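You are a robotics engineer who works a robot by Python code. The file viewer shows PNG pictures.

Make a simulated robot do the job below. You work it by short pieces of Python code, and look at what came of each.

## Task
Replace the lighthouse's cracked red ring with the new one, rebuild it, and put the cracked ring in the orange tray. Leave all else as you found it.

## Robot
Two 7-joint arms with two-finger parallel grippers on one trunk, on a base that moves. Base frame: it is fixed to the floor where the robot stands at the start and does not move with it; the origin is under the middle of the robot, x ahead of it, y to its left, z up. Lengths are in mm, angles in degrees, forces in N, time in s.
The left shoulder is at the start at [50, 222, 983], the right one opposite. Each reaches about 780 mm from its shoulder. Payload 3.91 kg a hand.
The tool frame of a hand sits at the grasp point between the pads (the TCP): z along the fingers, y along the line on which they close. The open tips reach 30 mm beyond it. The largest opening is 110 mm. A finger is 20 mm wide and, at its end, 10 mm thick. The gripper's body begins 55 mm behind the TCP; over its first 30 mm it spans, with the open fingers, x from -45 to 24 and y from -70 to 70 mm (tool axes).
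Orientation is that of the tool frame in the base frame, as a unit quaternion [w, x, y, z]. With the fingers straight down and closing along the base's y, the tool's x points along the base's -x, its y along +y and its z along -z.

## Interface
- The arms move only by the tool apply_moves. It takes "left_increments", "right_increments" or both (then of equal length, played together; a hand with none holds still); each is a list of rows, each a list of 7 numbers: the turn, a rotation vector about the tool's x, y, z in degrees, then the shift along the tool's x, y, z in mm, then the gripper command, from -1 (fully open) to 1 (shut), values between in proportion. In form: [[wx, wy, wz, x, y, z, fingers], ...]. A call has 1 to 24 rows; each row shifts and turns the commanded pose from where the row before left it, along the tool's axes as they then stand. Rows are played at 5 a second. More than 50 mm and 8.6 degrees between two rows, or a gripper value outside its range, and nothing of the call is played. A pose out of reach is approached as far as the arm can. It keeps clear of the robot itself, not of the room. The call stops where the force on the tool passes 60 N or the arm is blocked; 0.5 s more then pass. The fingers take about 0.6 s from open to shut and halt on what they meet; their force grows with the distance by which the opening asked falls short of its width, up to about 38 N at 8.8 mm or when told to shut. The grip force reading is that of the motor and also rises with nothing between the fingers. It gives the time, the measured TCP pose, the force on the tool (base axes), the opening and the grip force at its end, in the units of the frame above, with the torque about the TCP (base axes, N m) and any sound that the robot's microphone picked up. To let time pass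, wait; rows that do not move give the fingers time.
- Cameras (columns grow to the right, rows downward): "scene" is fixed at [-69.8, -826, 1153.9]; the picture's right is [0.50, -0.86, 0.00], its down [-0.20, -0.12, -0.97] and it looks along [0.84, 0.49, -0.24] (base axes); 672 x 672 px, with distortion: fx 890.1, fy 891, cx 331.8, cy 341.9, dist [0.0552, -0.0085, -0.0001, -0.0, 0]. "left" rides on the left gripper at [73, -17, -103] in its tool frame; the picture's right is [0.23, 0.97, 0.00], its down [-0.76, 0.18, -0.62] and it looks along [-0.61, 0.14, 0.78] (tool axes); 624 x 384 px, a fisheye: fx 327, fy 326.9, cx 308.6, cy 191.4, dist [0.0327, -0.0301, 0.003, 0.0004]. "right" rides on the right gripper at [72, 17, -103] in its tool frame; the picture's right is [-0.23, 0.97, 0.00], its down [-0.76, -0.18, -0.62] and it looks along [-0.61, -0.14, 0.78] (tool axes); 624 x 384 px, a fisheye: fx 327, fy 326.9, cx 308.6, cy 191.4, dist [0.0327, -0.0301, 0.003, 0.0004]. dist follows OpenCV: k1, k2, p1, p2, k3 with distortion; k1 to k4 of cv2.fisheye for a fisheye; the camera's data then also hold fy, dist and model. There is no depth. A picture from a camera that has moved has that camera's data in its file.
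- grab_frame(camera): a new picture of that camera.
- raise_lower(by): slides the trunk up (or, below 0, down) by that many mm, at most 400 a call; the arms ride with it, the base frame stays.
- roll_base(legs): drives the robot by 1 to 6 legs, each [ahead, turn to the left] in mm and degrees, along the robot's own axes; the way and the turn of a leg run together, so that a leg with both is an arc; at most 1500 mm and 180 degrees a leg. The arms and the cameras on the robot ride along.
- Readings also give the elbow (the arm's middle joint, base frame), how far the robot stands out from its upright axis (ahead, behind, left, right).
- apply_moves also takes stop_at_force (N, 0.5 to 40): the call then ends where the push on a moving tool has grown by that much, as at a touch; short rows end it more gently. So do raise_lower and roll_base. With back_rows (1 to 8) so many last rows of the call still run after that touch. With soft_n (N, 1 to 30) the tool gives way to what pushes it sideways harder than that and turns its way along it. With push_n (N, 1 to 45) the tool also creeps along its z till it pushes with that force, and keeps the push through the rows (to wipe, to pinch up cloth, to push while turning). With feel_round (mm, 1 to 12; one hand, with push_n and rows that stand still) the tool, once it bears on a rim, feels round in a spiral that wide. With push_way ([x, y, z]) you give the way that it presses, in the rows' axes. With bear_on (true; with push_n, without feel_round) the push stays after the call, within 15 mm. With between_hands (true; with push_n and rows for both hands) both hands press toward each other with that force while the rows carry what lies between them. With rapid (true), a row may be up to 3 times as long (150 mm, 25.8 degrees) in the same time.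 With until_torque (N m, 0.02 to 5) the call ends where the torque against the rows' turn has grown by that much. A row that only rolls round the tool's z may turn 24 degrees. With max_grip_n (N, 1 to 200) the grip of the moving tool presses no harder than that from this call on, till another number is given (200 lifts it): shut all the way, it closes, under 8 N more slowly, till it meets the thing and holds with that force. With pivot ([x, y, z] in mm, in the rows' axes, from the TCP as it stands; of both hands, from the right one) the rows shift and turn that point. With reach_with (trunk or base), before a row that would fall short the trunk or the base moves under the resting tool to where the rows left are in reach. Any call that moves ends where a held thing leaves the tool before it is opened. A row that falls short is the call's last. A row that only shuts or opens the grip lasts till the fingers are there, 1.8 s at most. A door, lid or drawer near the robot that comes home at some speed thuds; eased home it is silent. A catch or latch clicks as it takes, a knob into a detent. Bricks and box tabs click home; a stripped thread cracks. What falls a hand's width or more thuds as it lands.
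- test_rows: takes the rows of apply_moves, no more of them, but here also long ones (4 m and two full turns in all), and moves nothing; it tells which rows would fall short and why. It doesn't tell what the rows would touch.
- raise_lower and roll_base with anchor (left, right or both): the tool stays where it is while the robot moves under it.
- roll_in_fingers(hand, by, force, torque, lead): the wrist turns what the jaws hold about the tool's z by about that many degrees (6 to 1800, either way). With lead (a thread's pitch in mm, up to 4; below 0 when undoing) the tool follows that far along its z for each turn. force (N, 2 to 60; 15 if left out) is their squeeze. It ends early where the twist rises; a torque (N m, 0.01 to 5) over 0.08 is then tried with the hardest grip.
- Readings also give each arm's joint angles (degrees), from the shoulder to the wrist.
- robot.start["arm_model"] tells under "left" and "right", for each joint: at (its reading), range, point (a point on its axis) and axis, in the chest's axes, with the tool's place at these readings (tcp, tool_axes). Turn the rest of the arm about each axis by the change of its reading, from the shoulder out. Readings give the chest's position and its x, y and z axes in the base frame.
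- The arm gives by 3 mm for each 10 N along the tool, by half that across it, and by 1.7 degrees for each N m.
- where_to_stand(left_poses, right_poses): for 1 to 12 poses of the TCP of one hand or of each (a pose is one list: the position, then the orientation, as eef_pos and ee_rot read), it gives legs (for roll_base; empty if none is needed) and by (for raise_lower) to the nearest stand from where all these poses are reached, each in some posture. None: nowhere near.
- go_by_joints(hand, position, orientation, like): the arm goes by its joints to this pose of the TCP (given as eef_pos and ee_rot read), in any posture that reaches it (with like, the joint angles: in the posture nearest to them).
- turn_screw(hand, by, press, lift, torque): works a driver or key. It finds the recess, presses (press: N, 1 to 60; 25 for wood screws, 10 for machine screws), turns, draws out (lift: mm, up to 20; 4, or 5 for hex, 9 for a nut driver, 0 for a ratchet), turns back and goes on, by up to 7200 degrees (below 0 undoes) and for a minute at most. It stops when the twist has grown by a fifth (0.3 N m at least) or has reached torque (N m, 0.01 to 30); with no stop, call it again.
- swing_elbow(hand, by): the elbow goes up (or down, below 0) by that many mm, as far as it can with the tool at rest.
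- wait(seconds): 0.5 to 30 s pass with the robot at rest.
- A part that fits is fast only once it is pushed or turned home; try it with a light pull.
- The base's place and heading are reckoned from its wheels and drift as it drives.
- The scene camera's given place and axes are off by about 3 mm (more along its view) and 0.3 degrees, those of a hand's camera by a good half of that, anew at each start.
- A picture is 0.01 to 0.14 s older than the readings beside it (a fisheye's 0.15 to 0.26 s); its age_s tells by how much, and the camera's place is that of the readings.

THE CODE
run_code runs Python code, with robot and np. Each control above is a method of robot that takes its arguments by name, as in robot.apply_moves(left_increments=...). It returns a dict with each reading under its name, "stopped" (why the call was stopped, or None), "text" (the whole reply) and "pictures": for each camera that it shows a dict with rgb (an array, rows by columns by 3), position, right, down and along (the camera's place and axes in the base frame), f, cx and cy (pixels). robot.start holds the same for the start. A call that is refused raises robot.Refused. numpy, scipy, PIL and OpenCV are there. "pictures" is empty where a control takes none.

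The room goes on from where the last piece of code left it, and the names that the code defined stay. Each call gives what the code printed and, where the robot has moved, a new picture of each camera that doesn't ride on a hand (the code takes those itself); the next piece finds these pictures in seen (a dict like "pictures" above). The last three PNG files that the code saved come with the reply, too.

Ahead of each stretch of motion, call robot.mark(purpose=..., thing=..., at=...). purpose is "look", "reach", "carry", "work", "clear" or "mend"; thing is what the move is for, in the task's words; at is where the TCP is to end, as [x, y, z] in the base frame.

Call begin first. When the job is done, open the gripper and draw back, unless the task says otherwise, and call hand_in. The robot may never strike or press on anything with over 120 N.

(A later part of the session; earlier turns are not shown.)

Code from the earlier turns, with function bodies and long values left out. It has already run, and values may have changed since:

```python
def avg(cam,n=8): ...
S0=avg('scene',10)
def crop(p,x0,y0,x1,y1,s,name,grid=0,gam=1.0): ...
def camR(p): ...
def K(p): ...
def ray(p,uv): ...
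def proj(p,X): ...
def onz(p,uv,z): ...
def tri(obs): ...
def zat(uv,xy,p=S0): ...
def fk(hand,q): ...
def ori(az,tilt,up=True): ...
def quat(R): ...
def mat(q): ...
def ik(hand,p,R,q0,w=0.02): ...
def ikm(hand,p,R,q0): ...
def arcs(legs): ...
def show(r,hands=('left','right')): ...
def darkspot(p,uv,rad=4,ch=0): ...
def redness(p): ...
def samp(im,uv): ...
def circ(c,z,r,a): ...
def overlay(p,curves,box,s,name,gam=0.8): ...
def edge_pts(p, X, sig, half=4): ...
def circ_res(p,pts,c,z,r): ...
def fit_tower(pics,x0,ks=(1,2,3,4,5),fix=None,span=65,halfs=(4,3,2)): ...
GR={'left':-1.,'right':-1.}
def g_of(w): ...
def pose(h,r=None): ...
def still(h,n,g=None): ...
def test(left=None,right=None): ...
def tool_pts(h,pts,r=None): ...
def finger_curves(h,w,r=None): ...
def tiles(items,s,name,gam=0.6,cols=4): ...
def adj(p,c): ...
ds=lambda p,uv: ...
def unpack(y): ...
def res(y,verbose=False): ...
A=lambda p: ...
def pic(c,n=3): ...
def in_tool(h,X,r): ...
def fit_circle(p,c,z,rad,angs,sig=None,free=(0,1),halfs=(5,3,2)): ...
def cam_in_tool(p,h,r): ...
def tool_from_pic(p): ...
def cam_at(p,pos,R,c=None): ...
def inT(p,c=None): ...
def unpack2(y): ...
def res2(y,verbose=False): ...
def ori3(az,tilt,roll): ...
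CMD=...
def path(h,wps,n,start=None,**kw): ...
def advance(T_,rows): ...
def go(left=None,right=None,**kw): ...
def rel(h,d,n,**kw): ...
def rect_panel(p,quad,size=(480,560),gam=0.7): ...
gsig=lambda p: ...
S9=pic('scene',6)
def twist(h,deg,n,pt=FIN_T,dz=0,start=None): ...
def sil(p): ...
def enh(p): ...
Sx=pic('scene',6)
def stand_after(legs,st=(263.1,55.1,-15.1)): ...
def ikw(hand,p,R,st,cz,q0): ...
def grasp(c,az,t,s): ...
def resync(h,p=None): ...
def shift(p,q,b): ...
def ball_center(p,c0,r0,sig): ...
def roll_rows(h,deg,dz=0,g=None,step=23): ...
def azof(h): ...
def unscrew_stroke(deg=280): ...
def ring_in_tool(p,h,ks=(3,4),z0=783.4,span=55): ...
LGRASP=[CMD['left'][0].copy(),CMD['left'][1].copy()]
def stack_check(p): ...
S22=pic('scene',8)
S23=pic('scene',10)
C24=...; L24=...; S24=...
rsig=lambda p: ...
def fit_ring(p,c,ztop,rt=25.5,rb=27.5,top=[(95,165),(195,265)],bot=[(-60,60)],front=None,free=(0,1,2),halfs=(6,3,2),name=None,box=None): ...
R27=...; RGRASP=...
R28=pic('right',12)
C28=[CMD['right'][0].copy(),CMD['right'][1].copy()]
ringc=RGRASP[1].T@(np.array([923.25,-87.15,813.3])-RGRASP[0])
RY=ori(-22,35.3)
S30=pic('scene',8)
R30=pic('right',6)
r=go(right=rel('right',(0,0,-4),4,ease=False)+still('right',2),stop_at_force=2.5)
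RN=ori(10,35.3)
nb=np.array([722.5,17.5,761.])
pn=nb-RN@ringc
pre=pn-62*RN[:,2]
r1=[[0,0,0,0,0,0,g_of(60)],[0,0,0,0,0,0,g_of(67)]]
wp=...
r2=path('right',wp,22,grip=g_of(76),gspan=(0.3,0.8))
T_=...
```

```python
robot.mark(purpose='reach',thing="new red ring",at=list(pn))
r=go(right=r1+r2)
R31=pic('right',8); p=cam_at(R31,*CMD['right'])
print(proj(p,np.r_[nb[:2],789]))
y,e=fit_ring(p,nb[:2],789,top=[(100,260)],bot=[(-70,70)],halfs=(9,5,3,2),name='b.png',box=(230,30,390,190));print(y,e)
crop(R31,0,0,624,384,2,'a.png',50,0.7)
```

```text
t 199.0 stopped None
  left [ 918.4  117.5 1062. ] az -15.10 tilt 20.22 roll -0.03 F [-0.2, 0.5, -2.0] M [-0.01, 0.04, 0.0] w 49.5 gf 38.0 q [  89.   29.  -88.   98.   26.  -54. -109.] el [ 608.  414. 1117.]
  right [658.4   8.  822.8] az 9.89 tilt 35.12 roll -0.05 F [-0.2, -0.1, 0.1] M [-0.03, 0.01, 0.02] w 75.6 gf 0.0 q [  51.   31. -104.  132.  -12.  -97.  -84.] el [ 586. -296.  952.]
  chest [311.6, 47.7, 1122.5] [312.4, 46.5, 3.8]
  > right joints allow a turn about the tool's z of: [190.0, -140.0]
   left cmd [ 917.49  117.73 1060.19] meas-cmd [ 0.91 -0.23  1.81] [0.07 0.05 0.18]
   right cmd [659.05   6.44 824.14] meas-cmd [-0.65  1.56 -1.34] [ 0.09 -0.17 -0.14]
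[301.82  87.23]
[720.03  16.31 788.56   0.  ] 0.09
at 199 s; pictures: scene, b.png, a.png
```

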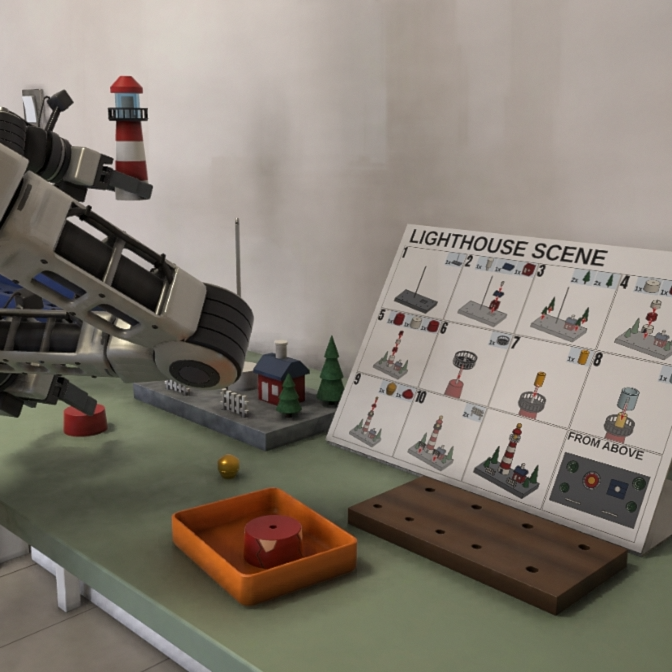

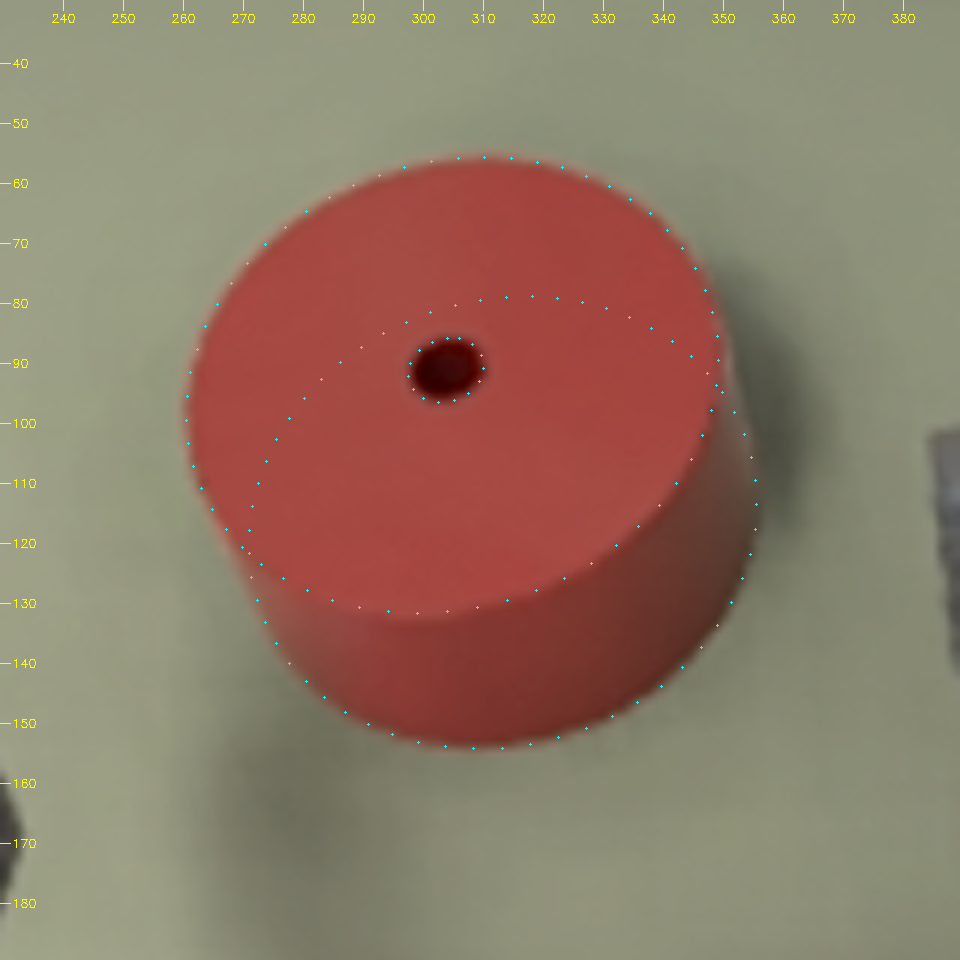

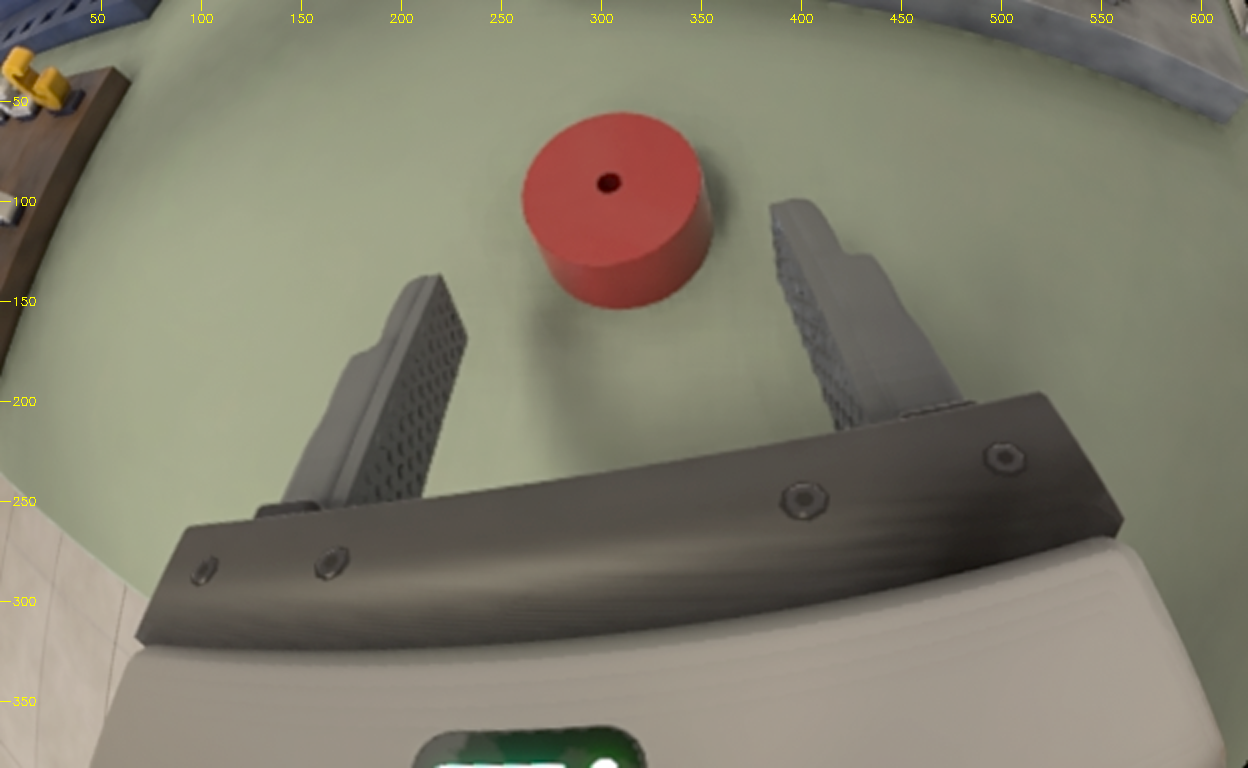

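```python
pn=np.array([y[0],y[1],y[2]-28+1.2])-RN@ringc
r=go(right=path('right',[(pn,RN)],7,grip=g_of(67)),quiet=True); print(r['stopped'],r['right_force'],r['right_elbow'])
R32=pic('right',6); p=cam_at(R32,*CMD['right'])
y,e=fit_ring(p,y[:2],y[2],top=[(115,245)],bot=[(-55,55)]);print(y,e)
ty=CMD['right'][1].T@(y[:3]-[0,0,28]-CMD['right'][0]);print(ty,ringc)
if not r['stopped'] and np.abs(ty-ringc).max()<3:
    r=go(right=[[0,0,0,0,float(ty[1]),0,g_of(60)]]+still('right',4,1.),max_grip_n=30); print(r.get('right_mean force'))
    R33=pic('right',8)
    yn,e=fit_ring(cam_at(R33,*RGRASP),(923.3,-87.1),841,top=[(120,240)],bot=[(-50,50)],name='b.png',box=(220,70,400,240)); print(yn,e)
```

```text
None [0.4, 0.1, 0.3] [595.2, -288.9, 959.2]
[719.09  14.77 789.33   0.  ] 0.1
[-15.36   1.48  26.33] [-14.31   0.12  27.05]
t 202.4 stopped None
  left [ 918.4  117.6 1062. ] az -15.03 tilt 20.21 roll 0.04 F [-0.6, 0.5, -1.6] M [0.02, 0.03, 0.01] w 49.5 gf 38.3 q [  89.   29.  -88.   98.   26.  -54. -108.] el [ 608.  414. 1117.]
  right [706.9  13.2 789.4] az 9.82 tilt 35.01 roll -0.10 F [0.3, -1.4, 0.4] M [0.02, -0.01, 0.0] w 51.8 gf 27.8 q [  52.   31. -103.  120.  -10.  -85.  -82.] el [ 588. -295.  956.]
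  chest [310.1, 47.3, 1124.4] [312.4, 46.5, 3.8]
  > right joints allow a turn about the tool's z of: [210.0, -130.0]
   left cmd [ 917.49  117.73 1060.19] meas-cmd [ 0.91 -0.13  1.81] [0.01 0.06 0.27]
   right cmd [706.67  12.58 789.08] meas-cmd [0.23 0.62 0.32] [ 0.15 -0.27 -0.25]
[-0.1, -0.05, 0.27]
[922.65 -87.2  840.91   0.  ] 0.12
at 202 s; pictures: scene, b.png
```

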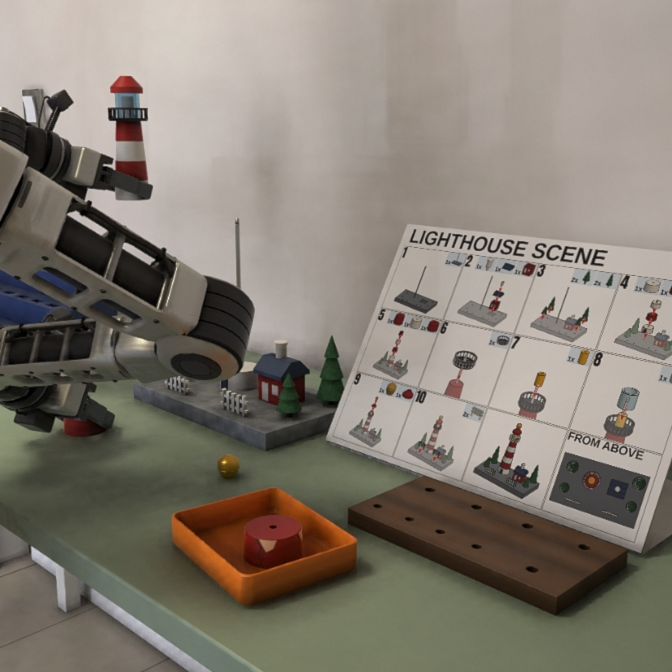

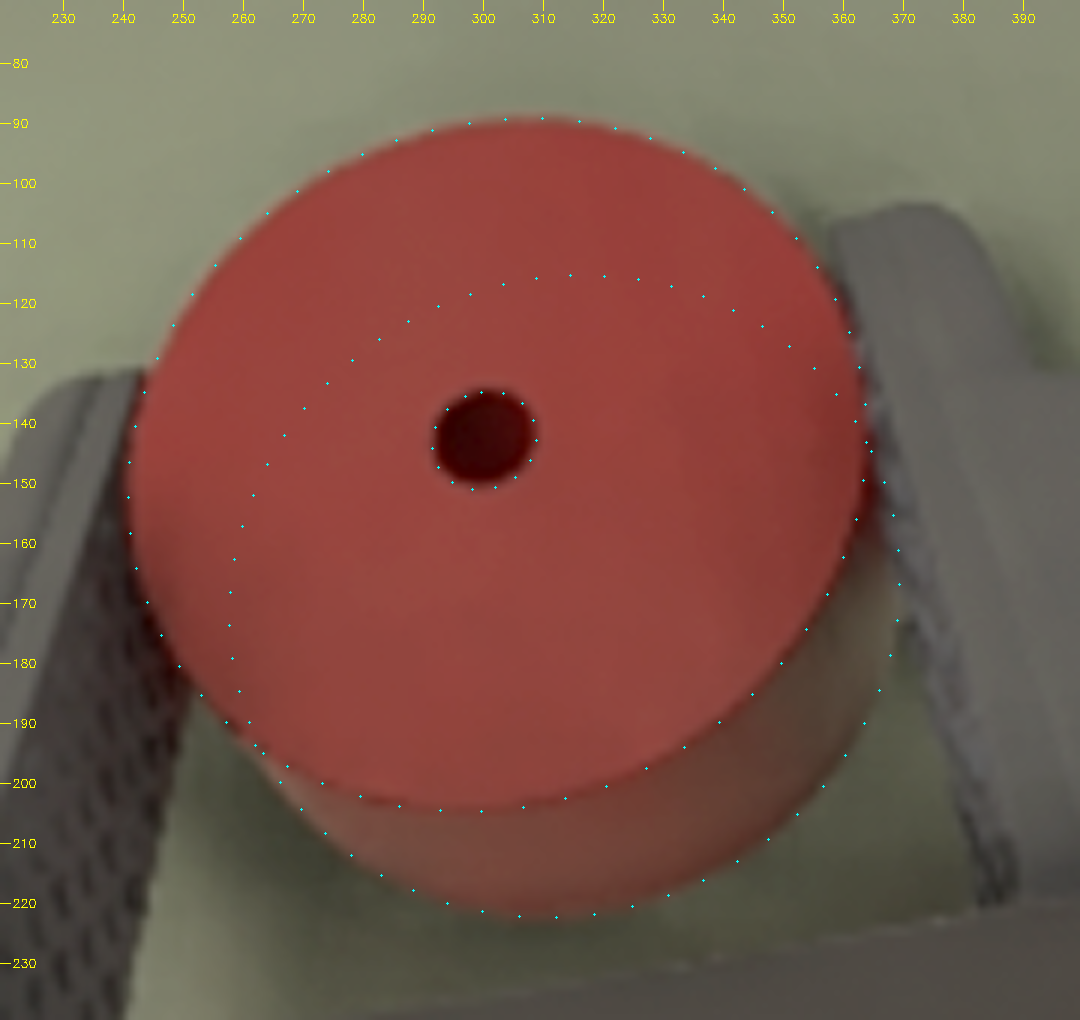

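```python
RC2=C28[1]; fwd=np.array([np.cos(np.radians(-14)),np.sin(np.radians(-14)),0])
over=C28[0]+[0.55,0.05,0.4]+[0,0,42]
robot.mark(purpose='carry',thing="new red ring",at=list(RGRASP[0]))
r2=path('right',[((712,10,830),ori(8,35.3)),((790,-45,985),ori(-8,35.3)),(over-42*fwd,RC2)],16)
test(right=r2)
r=go(right=r2)
R34=pic('right',10);S34=pic('scene',10)
yn,e=fit_ring(cam_at(R34,*RGRASP),(923.3,-87.1),841,top=[(120,240)],bot=[(-50,50)]); print(yn,e)
p28=cam_at(R28,*C28)
for z in (1023,1024,1025,1026): print(z,onz(p28,(297.7,134.1),z))
print('ring axis at C28',923.2,-87.15)
crop(R34,220,20,400,240,5,'a.png',10,0.7);crop(S34,170,150,280,260,9,'b.png',10,0.7)
```

```text
every row is in reach
t 206.0 stopped None
  left [ 918.4  117.6 1062. ] az -15.03 tilt 20.21 roll 0.04 F [-0.7, 0.4, -1.6] M [0.02, 0.04, 0.02] w 49.5 gf 38.0 q [  89.   29.  -88.   98.   26.  -54. -108.] el [ 608.  414. 1117.]
  right [ 869.8  -72.  1060.3] az -13.60 tilt 35.31 roll 0.12 F [0.1, 0.5, -0.4] M [0.03, 0.02, 0.01] w 51.8 gf 27.6 q [  80.   33.  -69.  109.   31. -101. -104.] el [ 638. -300. 1086.]
  chest [310.1, 47.3, 1124.4] [312.4, 46.5, 3.8]
  > right joints allow a turn about the tool's z of: [270.0, -100.0]
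   left cmd [ 917.49  117.73 1060.19] meas-cmd [ 0.91 -0.13  1.81] [0.01 0.06 0.27]
   right cmd [ 869.71  -73.45 1061.02] meas-cmd [ 0.09  1.45 -0.72] [ 0.05 -0.05  0.28]
[922.84 -87.24 840.72   0.  ] 0.14
1023 [ 924.62  -87.78 1023.  ]
1024 [ 924.09  -87.81 1024.  ]
1025 [ 923.56  -87.83 1025.  ]
1026 [ 923.03  -87.86 1026.  ]
ring axis at C28 923.2 -87.15
at 206 s; pictures: scene, a.png, b.png
```

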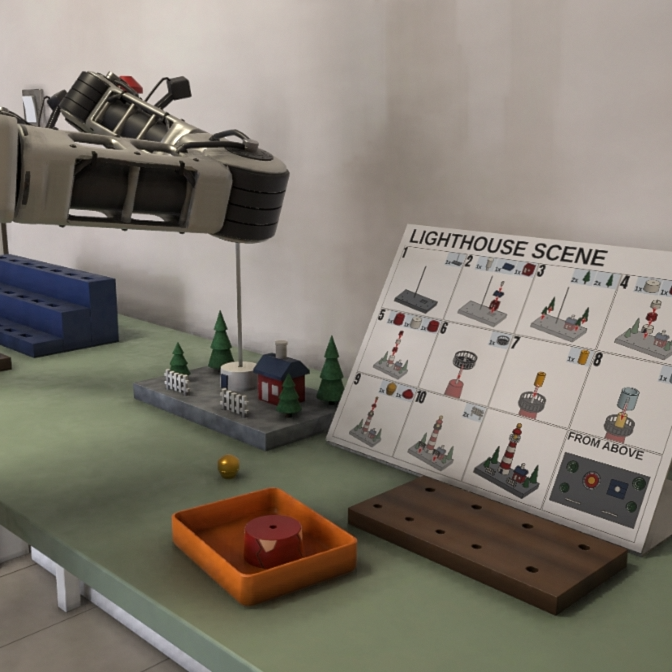

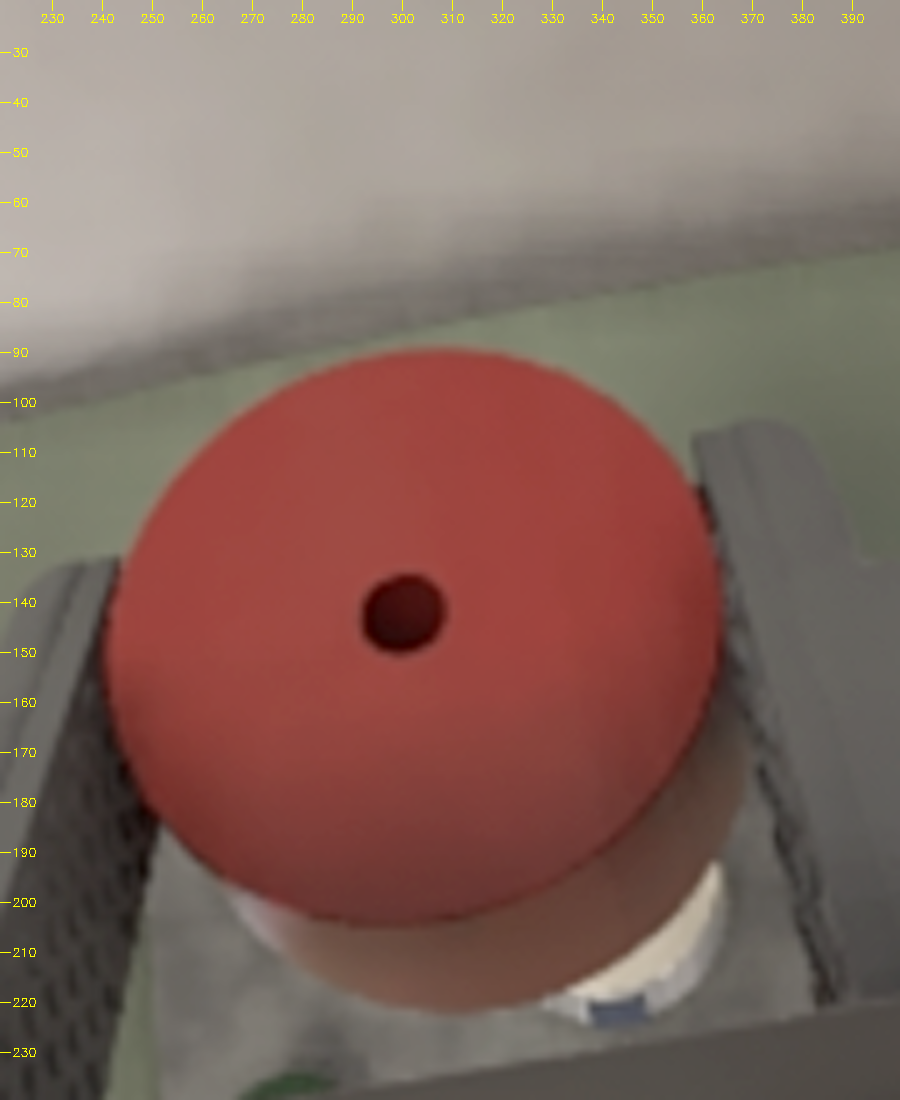

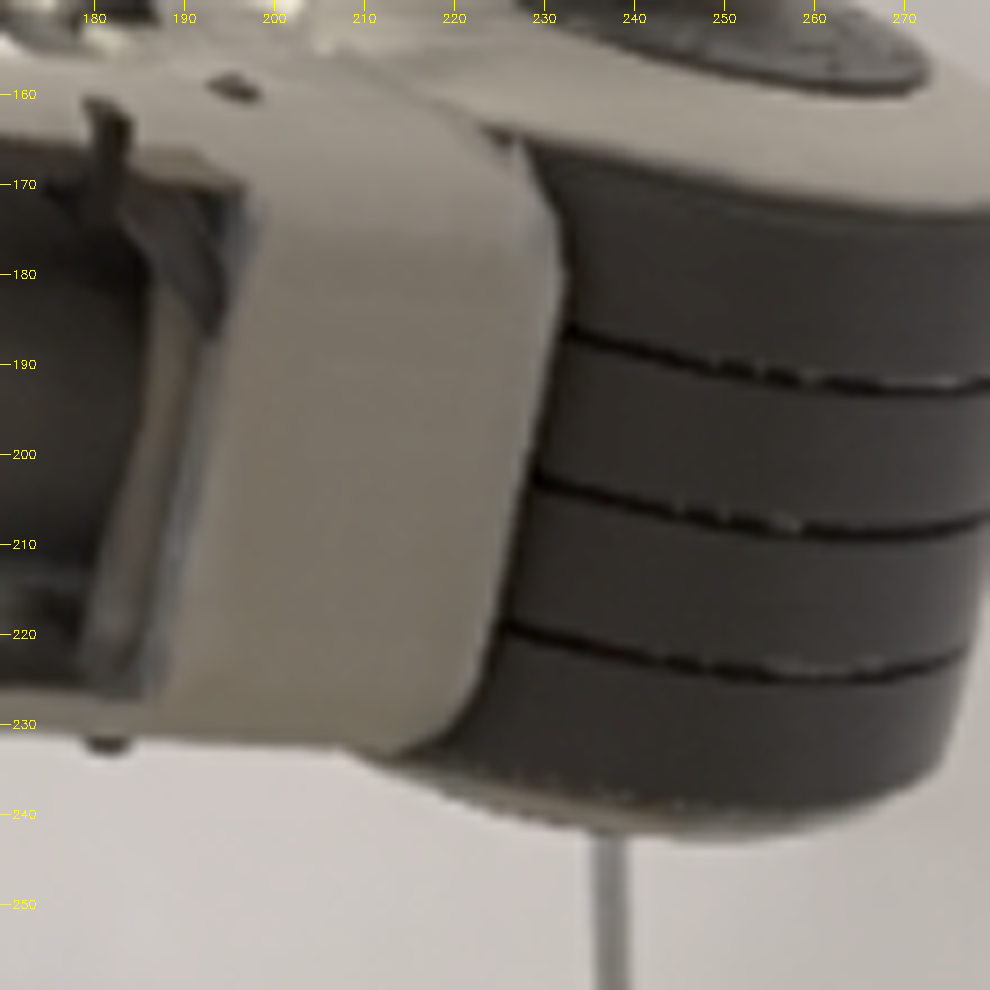

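```python
over=C28[0]+[0.36+0.3,0.09-0.5,0.6]+[0,0,40]
r=go(right=path('right',[(over,RC2)],6),quiet=True)
r=go(right=rel('right',(0,0,-16),8,ease=False)+still('right',2),stop_at_force=3); print(r.get('right_mean force'))
R35=pic('right',6)
print(fit_ring(cam_at(R35,*RGRASP),(923.3,-87.1),841,top=[(120,240)],bot=[(-50,50)]))
tiles([(R28,260,110,130,130),(R35,260,110,130,130)],5,'a.png',0.7,2)
```

```text
t 209.8 stopped None
  left [ 918.5  117.6 1062. ] az -15.03 tilt 20.21 roll 0.04 F [0.1, 1.0, -2.3] M [0.03, 0.02, 0.02] w 49.5 gf 38.1 q [  89.   29.  -88.   98.   26.  -54. -108.] el [ 608.  414. 1117.]
  right [ 909.7  -82.7 1043.9] az -13.60 tilt 35.31 roll 0.12 F [0.6, -0.5, -0.2] M [0.01, -0.01, -0.01] w 51.3 gf 27.3 q [  79.   33.  -70.  101.   29.  -93. -107.] el [ 644. -302. 1081.]
  chest [310.1, 47.3, 1124.4] [312.4, 46.5, 3.8]
  > right joints allow a turn about the tool's z of: [280.0, -100.0]
   left cmd [ 917.49  117.73 1060.19] meas-cmd [ 1.01 -0.13  1.81] [0.01 0.06 0.27]
   right cmd [ 910.57  -84.07 1043.22] meas-cmd [-0.87  1.37  0.68] [ 0.05 -0.05  0.28]
[-0.34, -0.05, -0.62]
(array([922.79, -87.22, 840.75,   0.  ]), 0.15)
at 210 s; pictures: scene, _t.png, a.png
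```

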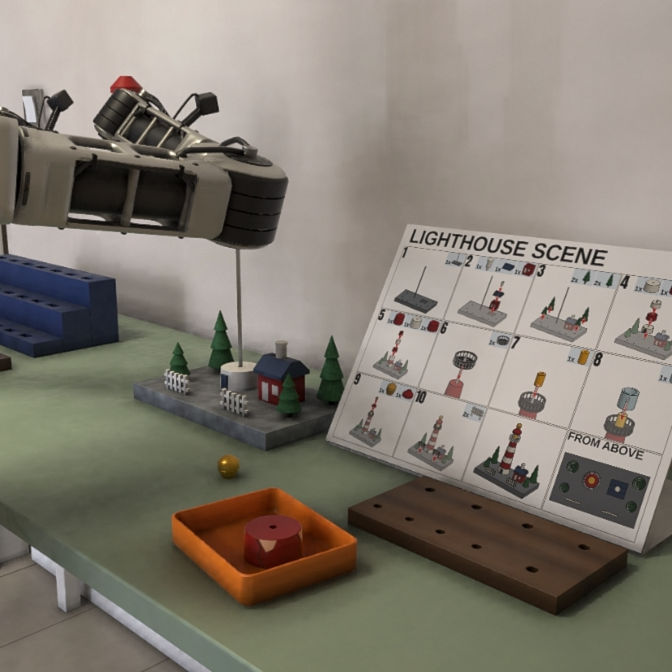

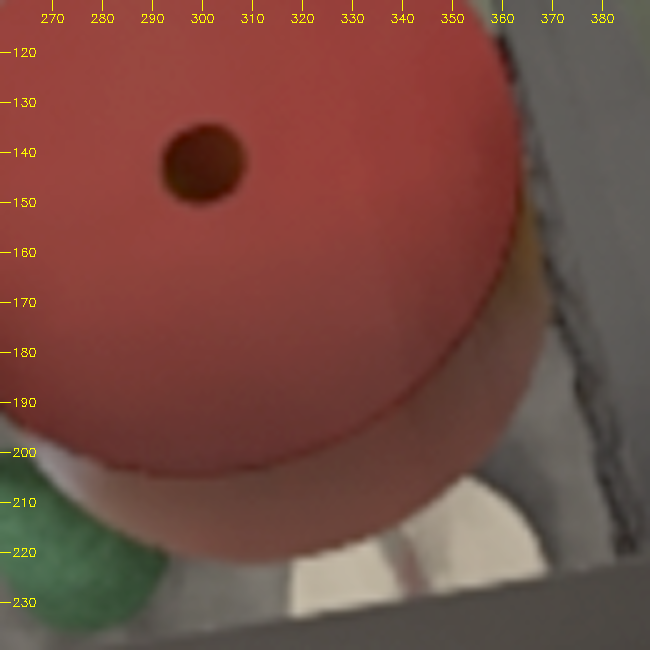

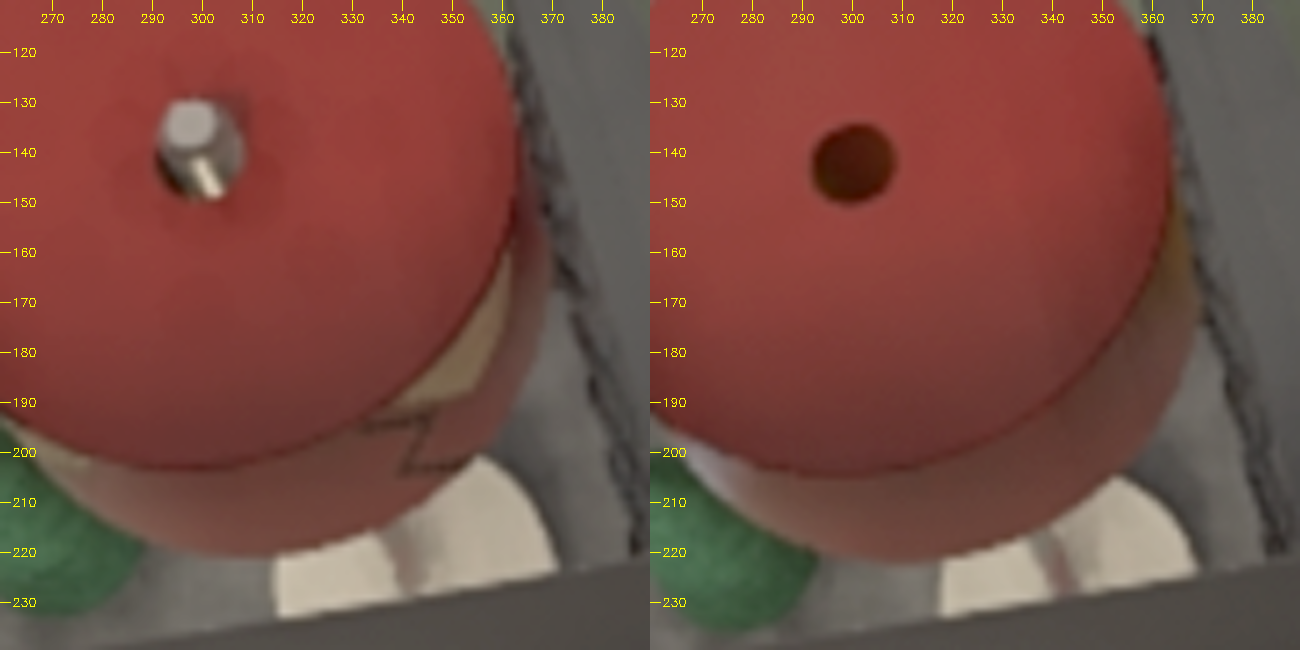

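```python
seat=RGRASP[0]+[0.36,0.0,0.6]
r=go(right=path('right',[(seat+[0,0,7],RC2)],22)+still('right',2),stop_at_force=7); print(r.get('right_mean force'))
if not r['stopped']:
    r=go(right=rel('right',(0,0,-10),7,ease=False),stop_at_force=3)
R36=pic('right',6)
print(fit_ring(cam_at(R36,*RGRASP),(923.3,-87.1),841,top=[(120,160),(200,240)],bot=[(-50,50)]))
tiles([(R27,230,70,160,170),(R36,230,70,160,170)],4,'a.png',0.7,2)
```

```text
t 218.4 stopped None
  left [ 918.5  117.6 1062. ] az -15.03 tilt 20.21 roll 0.04 F [0.8, 0.0, -1.3] M [0.01, 0.02, -0.01] w 49.5 gf 38.2 q [  89.   29.  -88.   98.   26.  -54. -108.] el [ 608.  414. 1117.]
  right [910.4 -82.6 847.5] az -13.60 tilt 35.31 roll 0.12 F [0.3, -0.2, 0.0] M [0.03, 0.02, 0.02] w 51.3 gf 27.9 q [ 60.  31. -81.  92.  10. -76. -93.] el [ 615. -294.  994.]
  chest [310.1, 47.3, 1124.4] [312.4, 46.5, 3.8]
  > right joints allow a turn about the tool's z of: [240.0, -120.0]
   left cmd [ 917.49  117.73 1060.19] meas-cmd [ 1.01 -0.13  1.81] [0.01 0.06 0.27]
   right cmd [910.27 -83.66 848.22] meas-cmd [ 0.13  1.06 -0.72] [ 0.05 -0.05  0.28]
[0.24, 0.19, -0.62]
t 220.4 stopped stopped in row 7 (right hand): the force on the tool changed by as much as was asked; the commanded pose now lies on the row's line, as far along as the tool got
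  left [ 918.3  117.6 1062. ] az -15.03 tilt 20.21 roll 0.04 F [-0.1, -0.1, -2.2] M [-0.01, 0.06, 0.0] w 49.5 gf 38.1 q [  89.   29.  -88.   98.   26.  -54. -109.] el [ 608.  414. 1117.]
  right [910.7 -83.1 841.4] az -13.46 tilt 35.22 roll 0.01 F [-0.4, 0.2, -0.3] M [0.06, -0.02, -0.03] w 51.3 gf 28.1 q [ 61.  31. -83.  91.  10. -75. -91.] el [ 617. -290.  998.]
  chest [310.1, 47.1, 1123.3] [312.4, 46.5, 3.8]
  > right joints allow a turn about the tool's z of: [240.0, -120.0]
  > stopped in row 7 (right hand): the force on the tool changed by as much as was asked; the commanded pose now lies on the row's line, as far along as the tool got
   left cmd [ 917.49  117.73 1060.19] meas-cmd [ 0.81 -0.13  1.81] [0.01 0.06 0.27]
   right cmd [910.7 -83.1 841.4] meas-cmd [0. 0. 0.] [ 0.14 -0.16  0.34]
(array([922.79, -87.25, 840.83,   0.  ]), 0.09)
at 220 s; pictures: scene, _t.png, a.png
```

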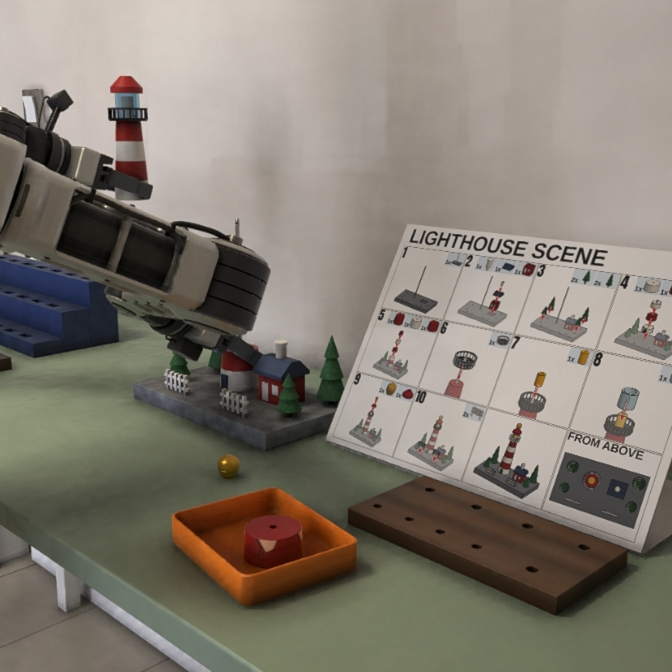

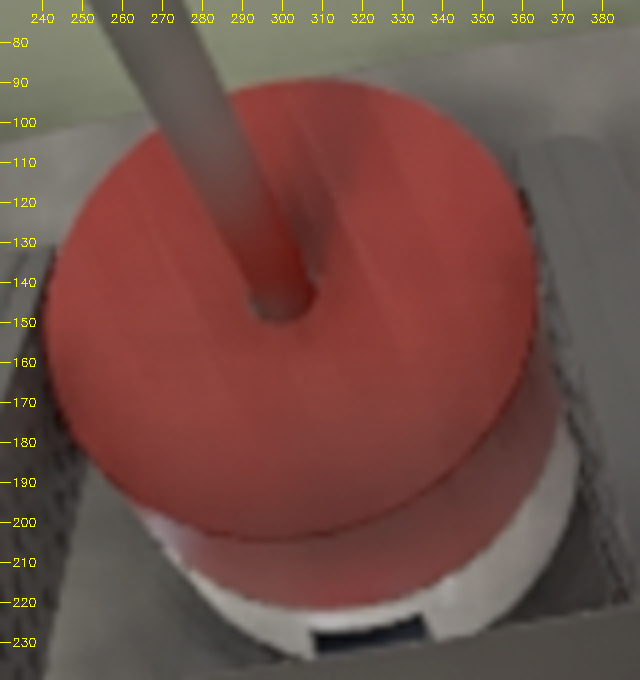

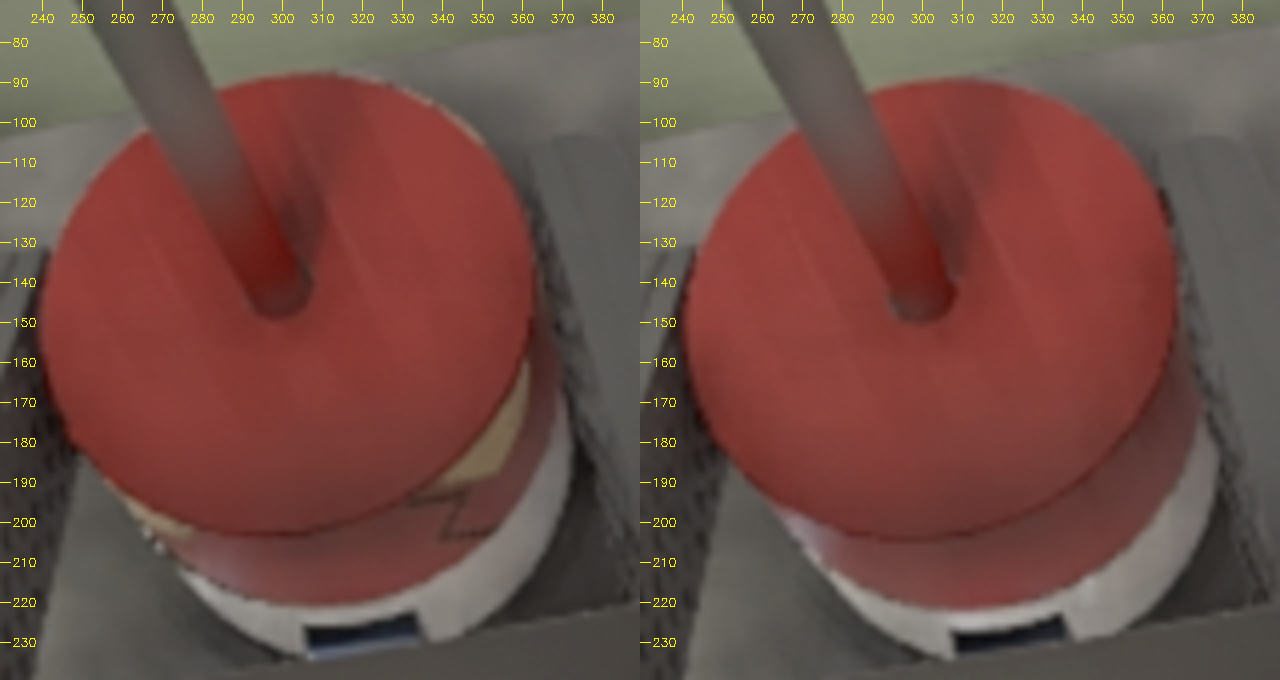

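```python
CMD['right'][0]=seat.copy()
r1=[[0,0,0,0,0,0,g_of(60)],[0,0,0,0,0,0,g_of(68)]]; GR['right']=g_of(68)
r2=path('right',[(seat-62*RC2[:,2],RC2),((790,-120,880),ori(-14,40)),((735,-218,852),ori(-16,46))],15,grip=g_of(50),gspan=(0.4,1))
l=still('left',8)+path('left',[(C24[0],C24[1])],16)
rr=r1+r2+still('right',7,g_of(50))
test(l,rr)
robot.mark(purpose='carry',thing="stack of parts above the new ring",at=list(LGRASP[0]))
r=go(l,rr)
L37=pic('left',10);S37=pic('scene',12)
stack_check(L37)
print('roof',shift(S24,S37,(212,68,256,100)),'gal',shift(S24,S37,(208,100,260,119)))
tiles([(L24,240,180,100,70),(L37,240,180,100,70)],6,'a.png',0.7,2)
crop(S37,180,60,290,250,6,'b.png',10,0.8)
```

```text
every row is in reach
t 226.1 stopped None
  left [ 909.   -82.4 1061.7] az -15.10 tilt 20.22 roll -0.03 F [0.0, -0.5, -1.4] M [0.03, 0.06, -0.01] w 49.5 gf 37.2 q [  89.   -7.  -88.   72.   22.  -62. -104.] el [ 641.  238. 1117.]
  right [ 734.9 -216.4  851.3] az -15.84 tilt 45.52 roll -0.04 F [-1.0, -0.3, -0.2] M [-0.01, -0.01, -0.02] w 50.2 gf 0.1 q [ 51.  70. -81. 133.  16. -79. -86.] el [ 488. -436. 1049.]
  chest [310.2, 47.1, 1123.3] [312.4, 46.5, 3.8]
  > left joints allow a turn about the tool's z of: [100.0, -150.0]
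  > right joints allow a turn about the tool's z of: [340.0, -90.0]
   left cmd [ 907.49  -82.27 1060.19] meas-cmd [ 1.51 -0.13  1.51] [0.07 0.05 0.18]
   right cmd [ 735. -218.  852.] meas-cmd [-0.1  1.6 -0.7] [-0.1  -0.47  0.12]
in-hand k3,k4,k2,k5 [923.09 -85.46 867.82] [923.   -85.43 895.23] [923.32 -85.34 839.6 ] [922.34 -85.22 923.6 ]
roof (array([0.39, 0.46], dtype=float32), 0.998) gal (array([0.43, 0.39], dtype=float32), 0.987)
at 226 s; pictures: scene, _t.png, a.png, b.png
```

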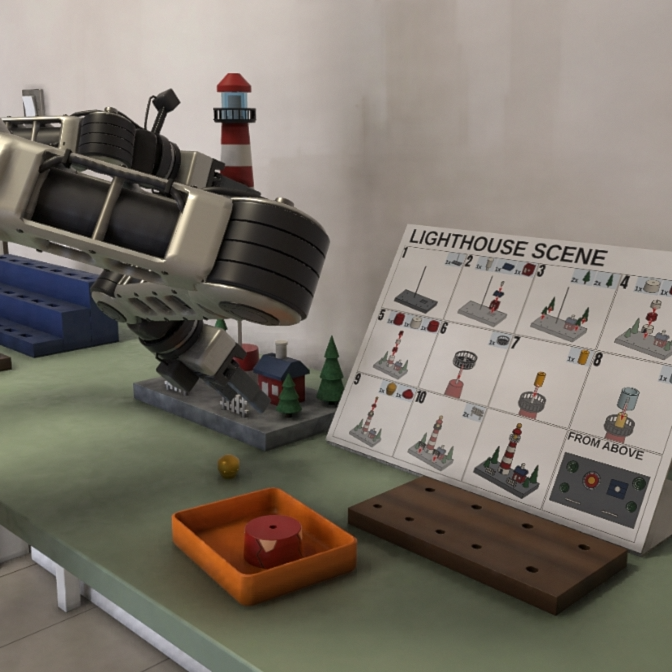

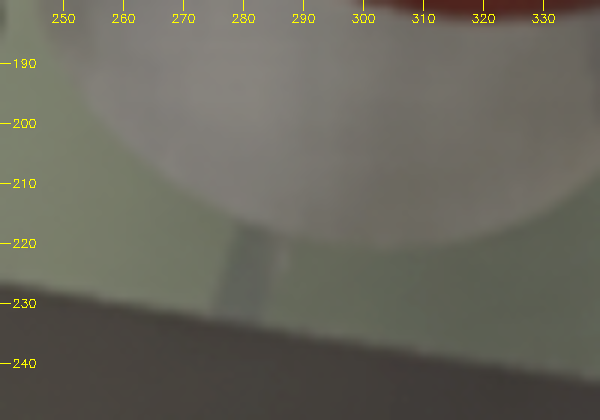

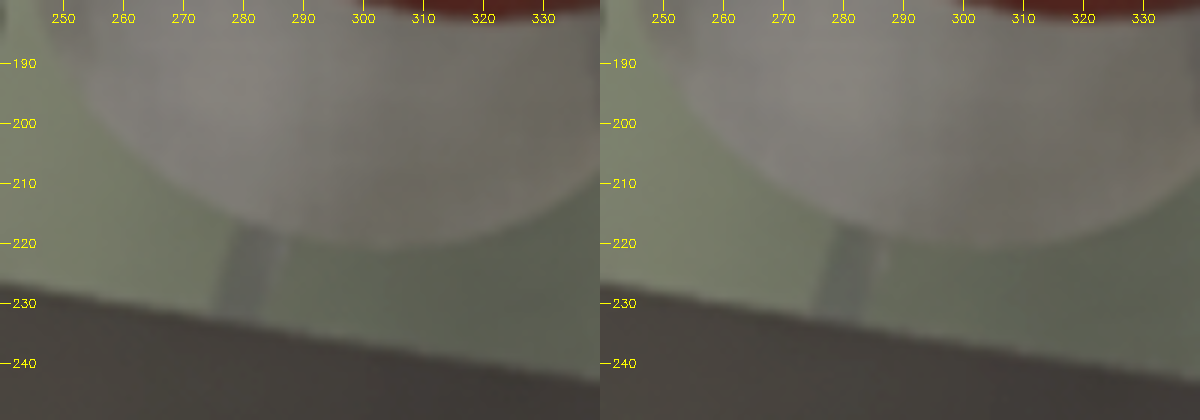

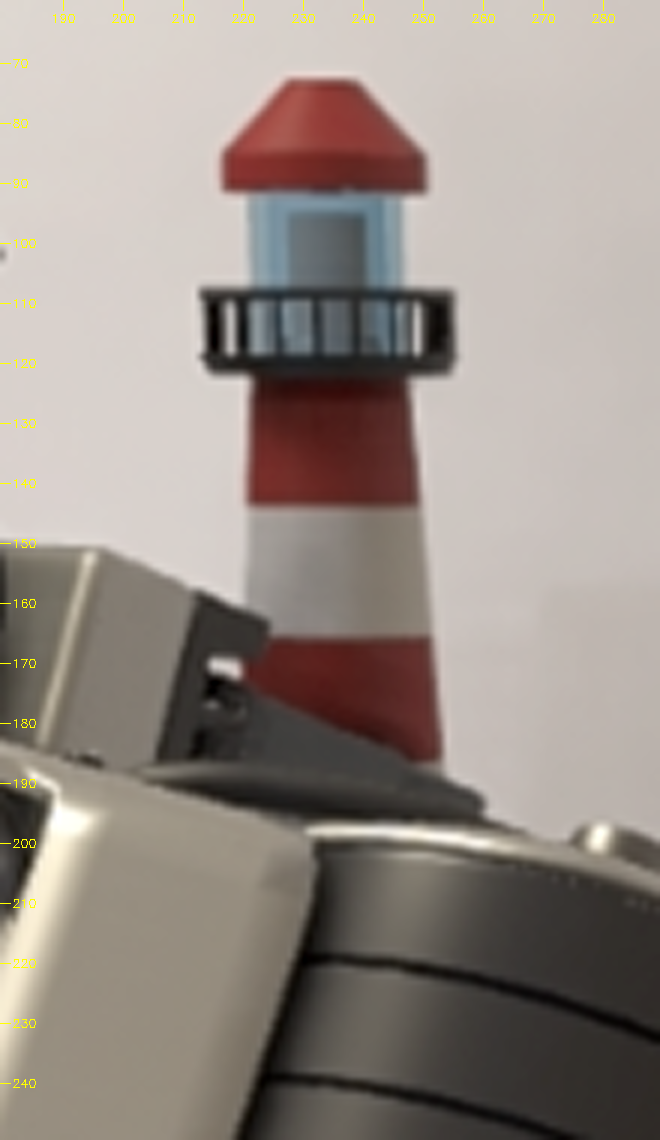

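```python
robot.mark(purpose='look',thing="stack of parts on the rod's tip",at=list(CMD['right'][0]))
r=robot.swing_elbow(hand='right',by=-70); last=r; show(r)
def roof_dev(S,lift):
    uv=proj(A(S),[923.5,-85.6,1001+lift]); x0,y0=int(uv[0])-24,int(uv[1])-18
    im=S['rgb'][y0:y0+32,x0:x0+48].astype(float); w=np.clip(((im[...,0]-im[...,1])/im.sum(2)*3-0.25)/0.45,0,1)
    yy,xx=np.mgrid[y0:y0+32,x0:x0+48]; return np.array([(w*xx).sum(),(w*yy).sum()])/w.sum()-uv,round(w.sum())
for S_,lf in ((S22,170),(S23,176),(S24,200),(S37,200),(Sx,0),(S9,0)): print(lf,roof_dev(S_,lf))
def lpos(lift):
    f=min(lift/176,1); return np.r_[LGRASP[0][:2]*(1-f)+C24[0][:2]*f,LGRASP[0][2]+lift]
def lower_to(lift,n):
    r=go(path('left',[(lpos(lift),None)],n)+still('left',2),stop_at_force=3.5,quiet=True)
    S=pic('scene',6); d=roof_dev(S,lift); print(lift,r['stopped'],r.get('left_mean force'),d); return r,S,d[0]
robot.mark(purpose='carry',thing="stack of parts above the new ring",at=list(LGRASP[0]))
d0=roof_dev(S37,200)[0]; SN=[]
for lf,n in ((178,8),(153,7)):
    r,S,d=lower_to(lf,n); SN.append(S)
    if r['stopped'] or np.abs(d-d0).max()>1.1: break
    d0=d
L38=pic('left',4);stack_check(L38)
crop(S,180,90,290,270,6,'b.png',10,0.8)
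```

```text
t 227.7 stopped None
  left [ 908.4  -82.7 1061.3] az -15.10 tilt 20.22 roll -0.03 F [-0.1, -0.2, -1.6] M [0.0, 0.02, 0.03] w 49.5 gf 38.1 q [  89.   -7.  -88.   72.   22.  -62. -104.] el [ 641.  238. 1117.]
  right [ 735.  -216.7  851.3] az -15.98 tilt 45.64 roll -0.11 F [0.6, 0.4, 0.0] M [0.04, 0.0, 0.02] w 50.2 gf 0.0 q [  17.   62.  -42.  133.   12.  -83. -102.] el [ 451. -422.  981.]
  chest [310.2, 47.0, 1123.5] [312.4, 46.5, 3.8]
170 (array([1.8 , 0.17]), 448)
176 (array([1.47, 0.13]), 452)
200 (array([ 1.75, -0.32]), 453)
200 (array([2.13, 0.13]), 456)
0 (array([ 1.03, -1.28]), 545)
0 (array([ 0.27, -0.48]), 517)
178 None [0.07, 0.31, -2.01] (array([2.  , 0.02]), 453)
153 None [-0.31, -0.07, -1.15] (array([2.14, 0.1 ]), 447)
in-hand k3,k4,k2,k5 [923.33 -85.55 867.41] [922.95 -85.4  895.28] [923.28 -85.32 839.6 ] [922.33 -85.19 923.6 ]
at 232 s; pictures: scene, b.png
```

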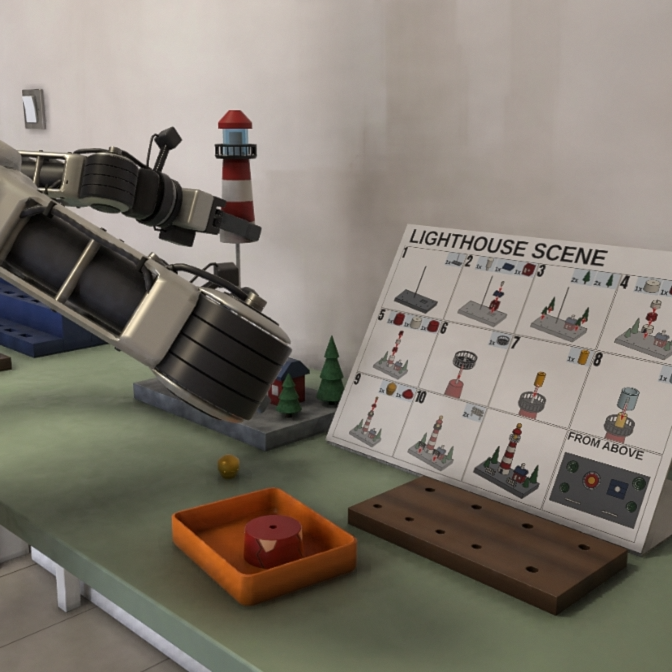

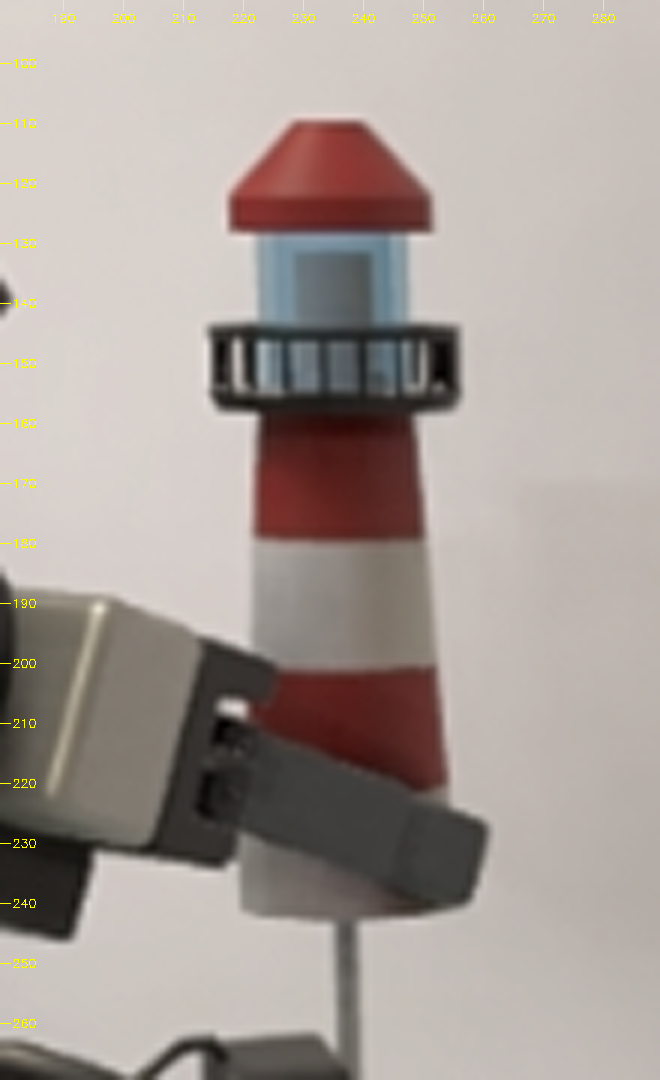

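```python
for lf,n in ((125,7),(97,7),(69.5,7),(64,2),(33,8)):
    r,S,d=lower_to(lf,n); SN.append(S)
    if r['stopped'] or np.abs(d-d0).max()>1.0 or np.hypot(*r['left_mean force'][:2])>3: break
    d0=d
L38=pic('left',4);stack_check(L38)
crop(S,180,130,290,300,6,'b.png',10,0.8)
```

```text
125 stopped in row 8 (left hand): the force on the tool changed by as much as was asked; the commanded pose now lies on the row's line, as far along as the tool got None (array([ 1.98, -1.96]), 444)
in-hand k3,k4,k2,k5 [923.4  -85.54 867.25] [922.63 -85.21 895.62] [923.29 -85.27 839.6 ] [922.25 -85.1  923.6 ]
at 234 s; pictures: scene, b.png
```

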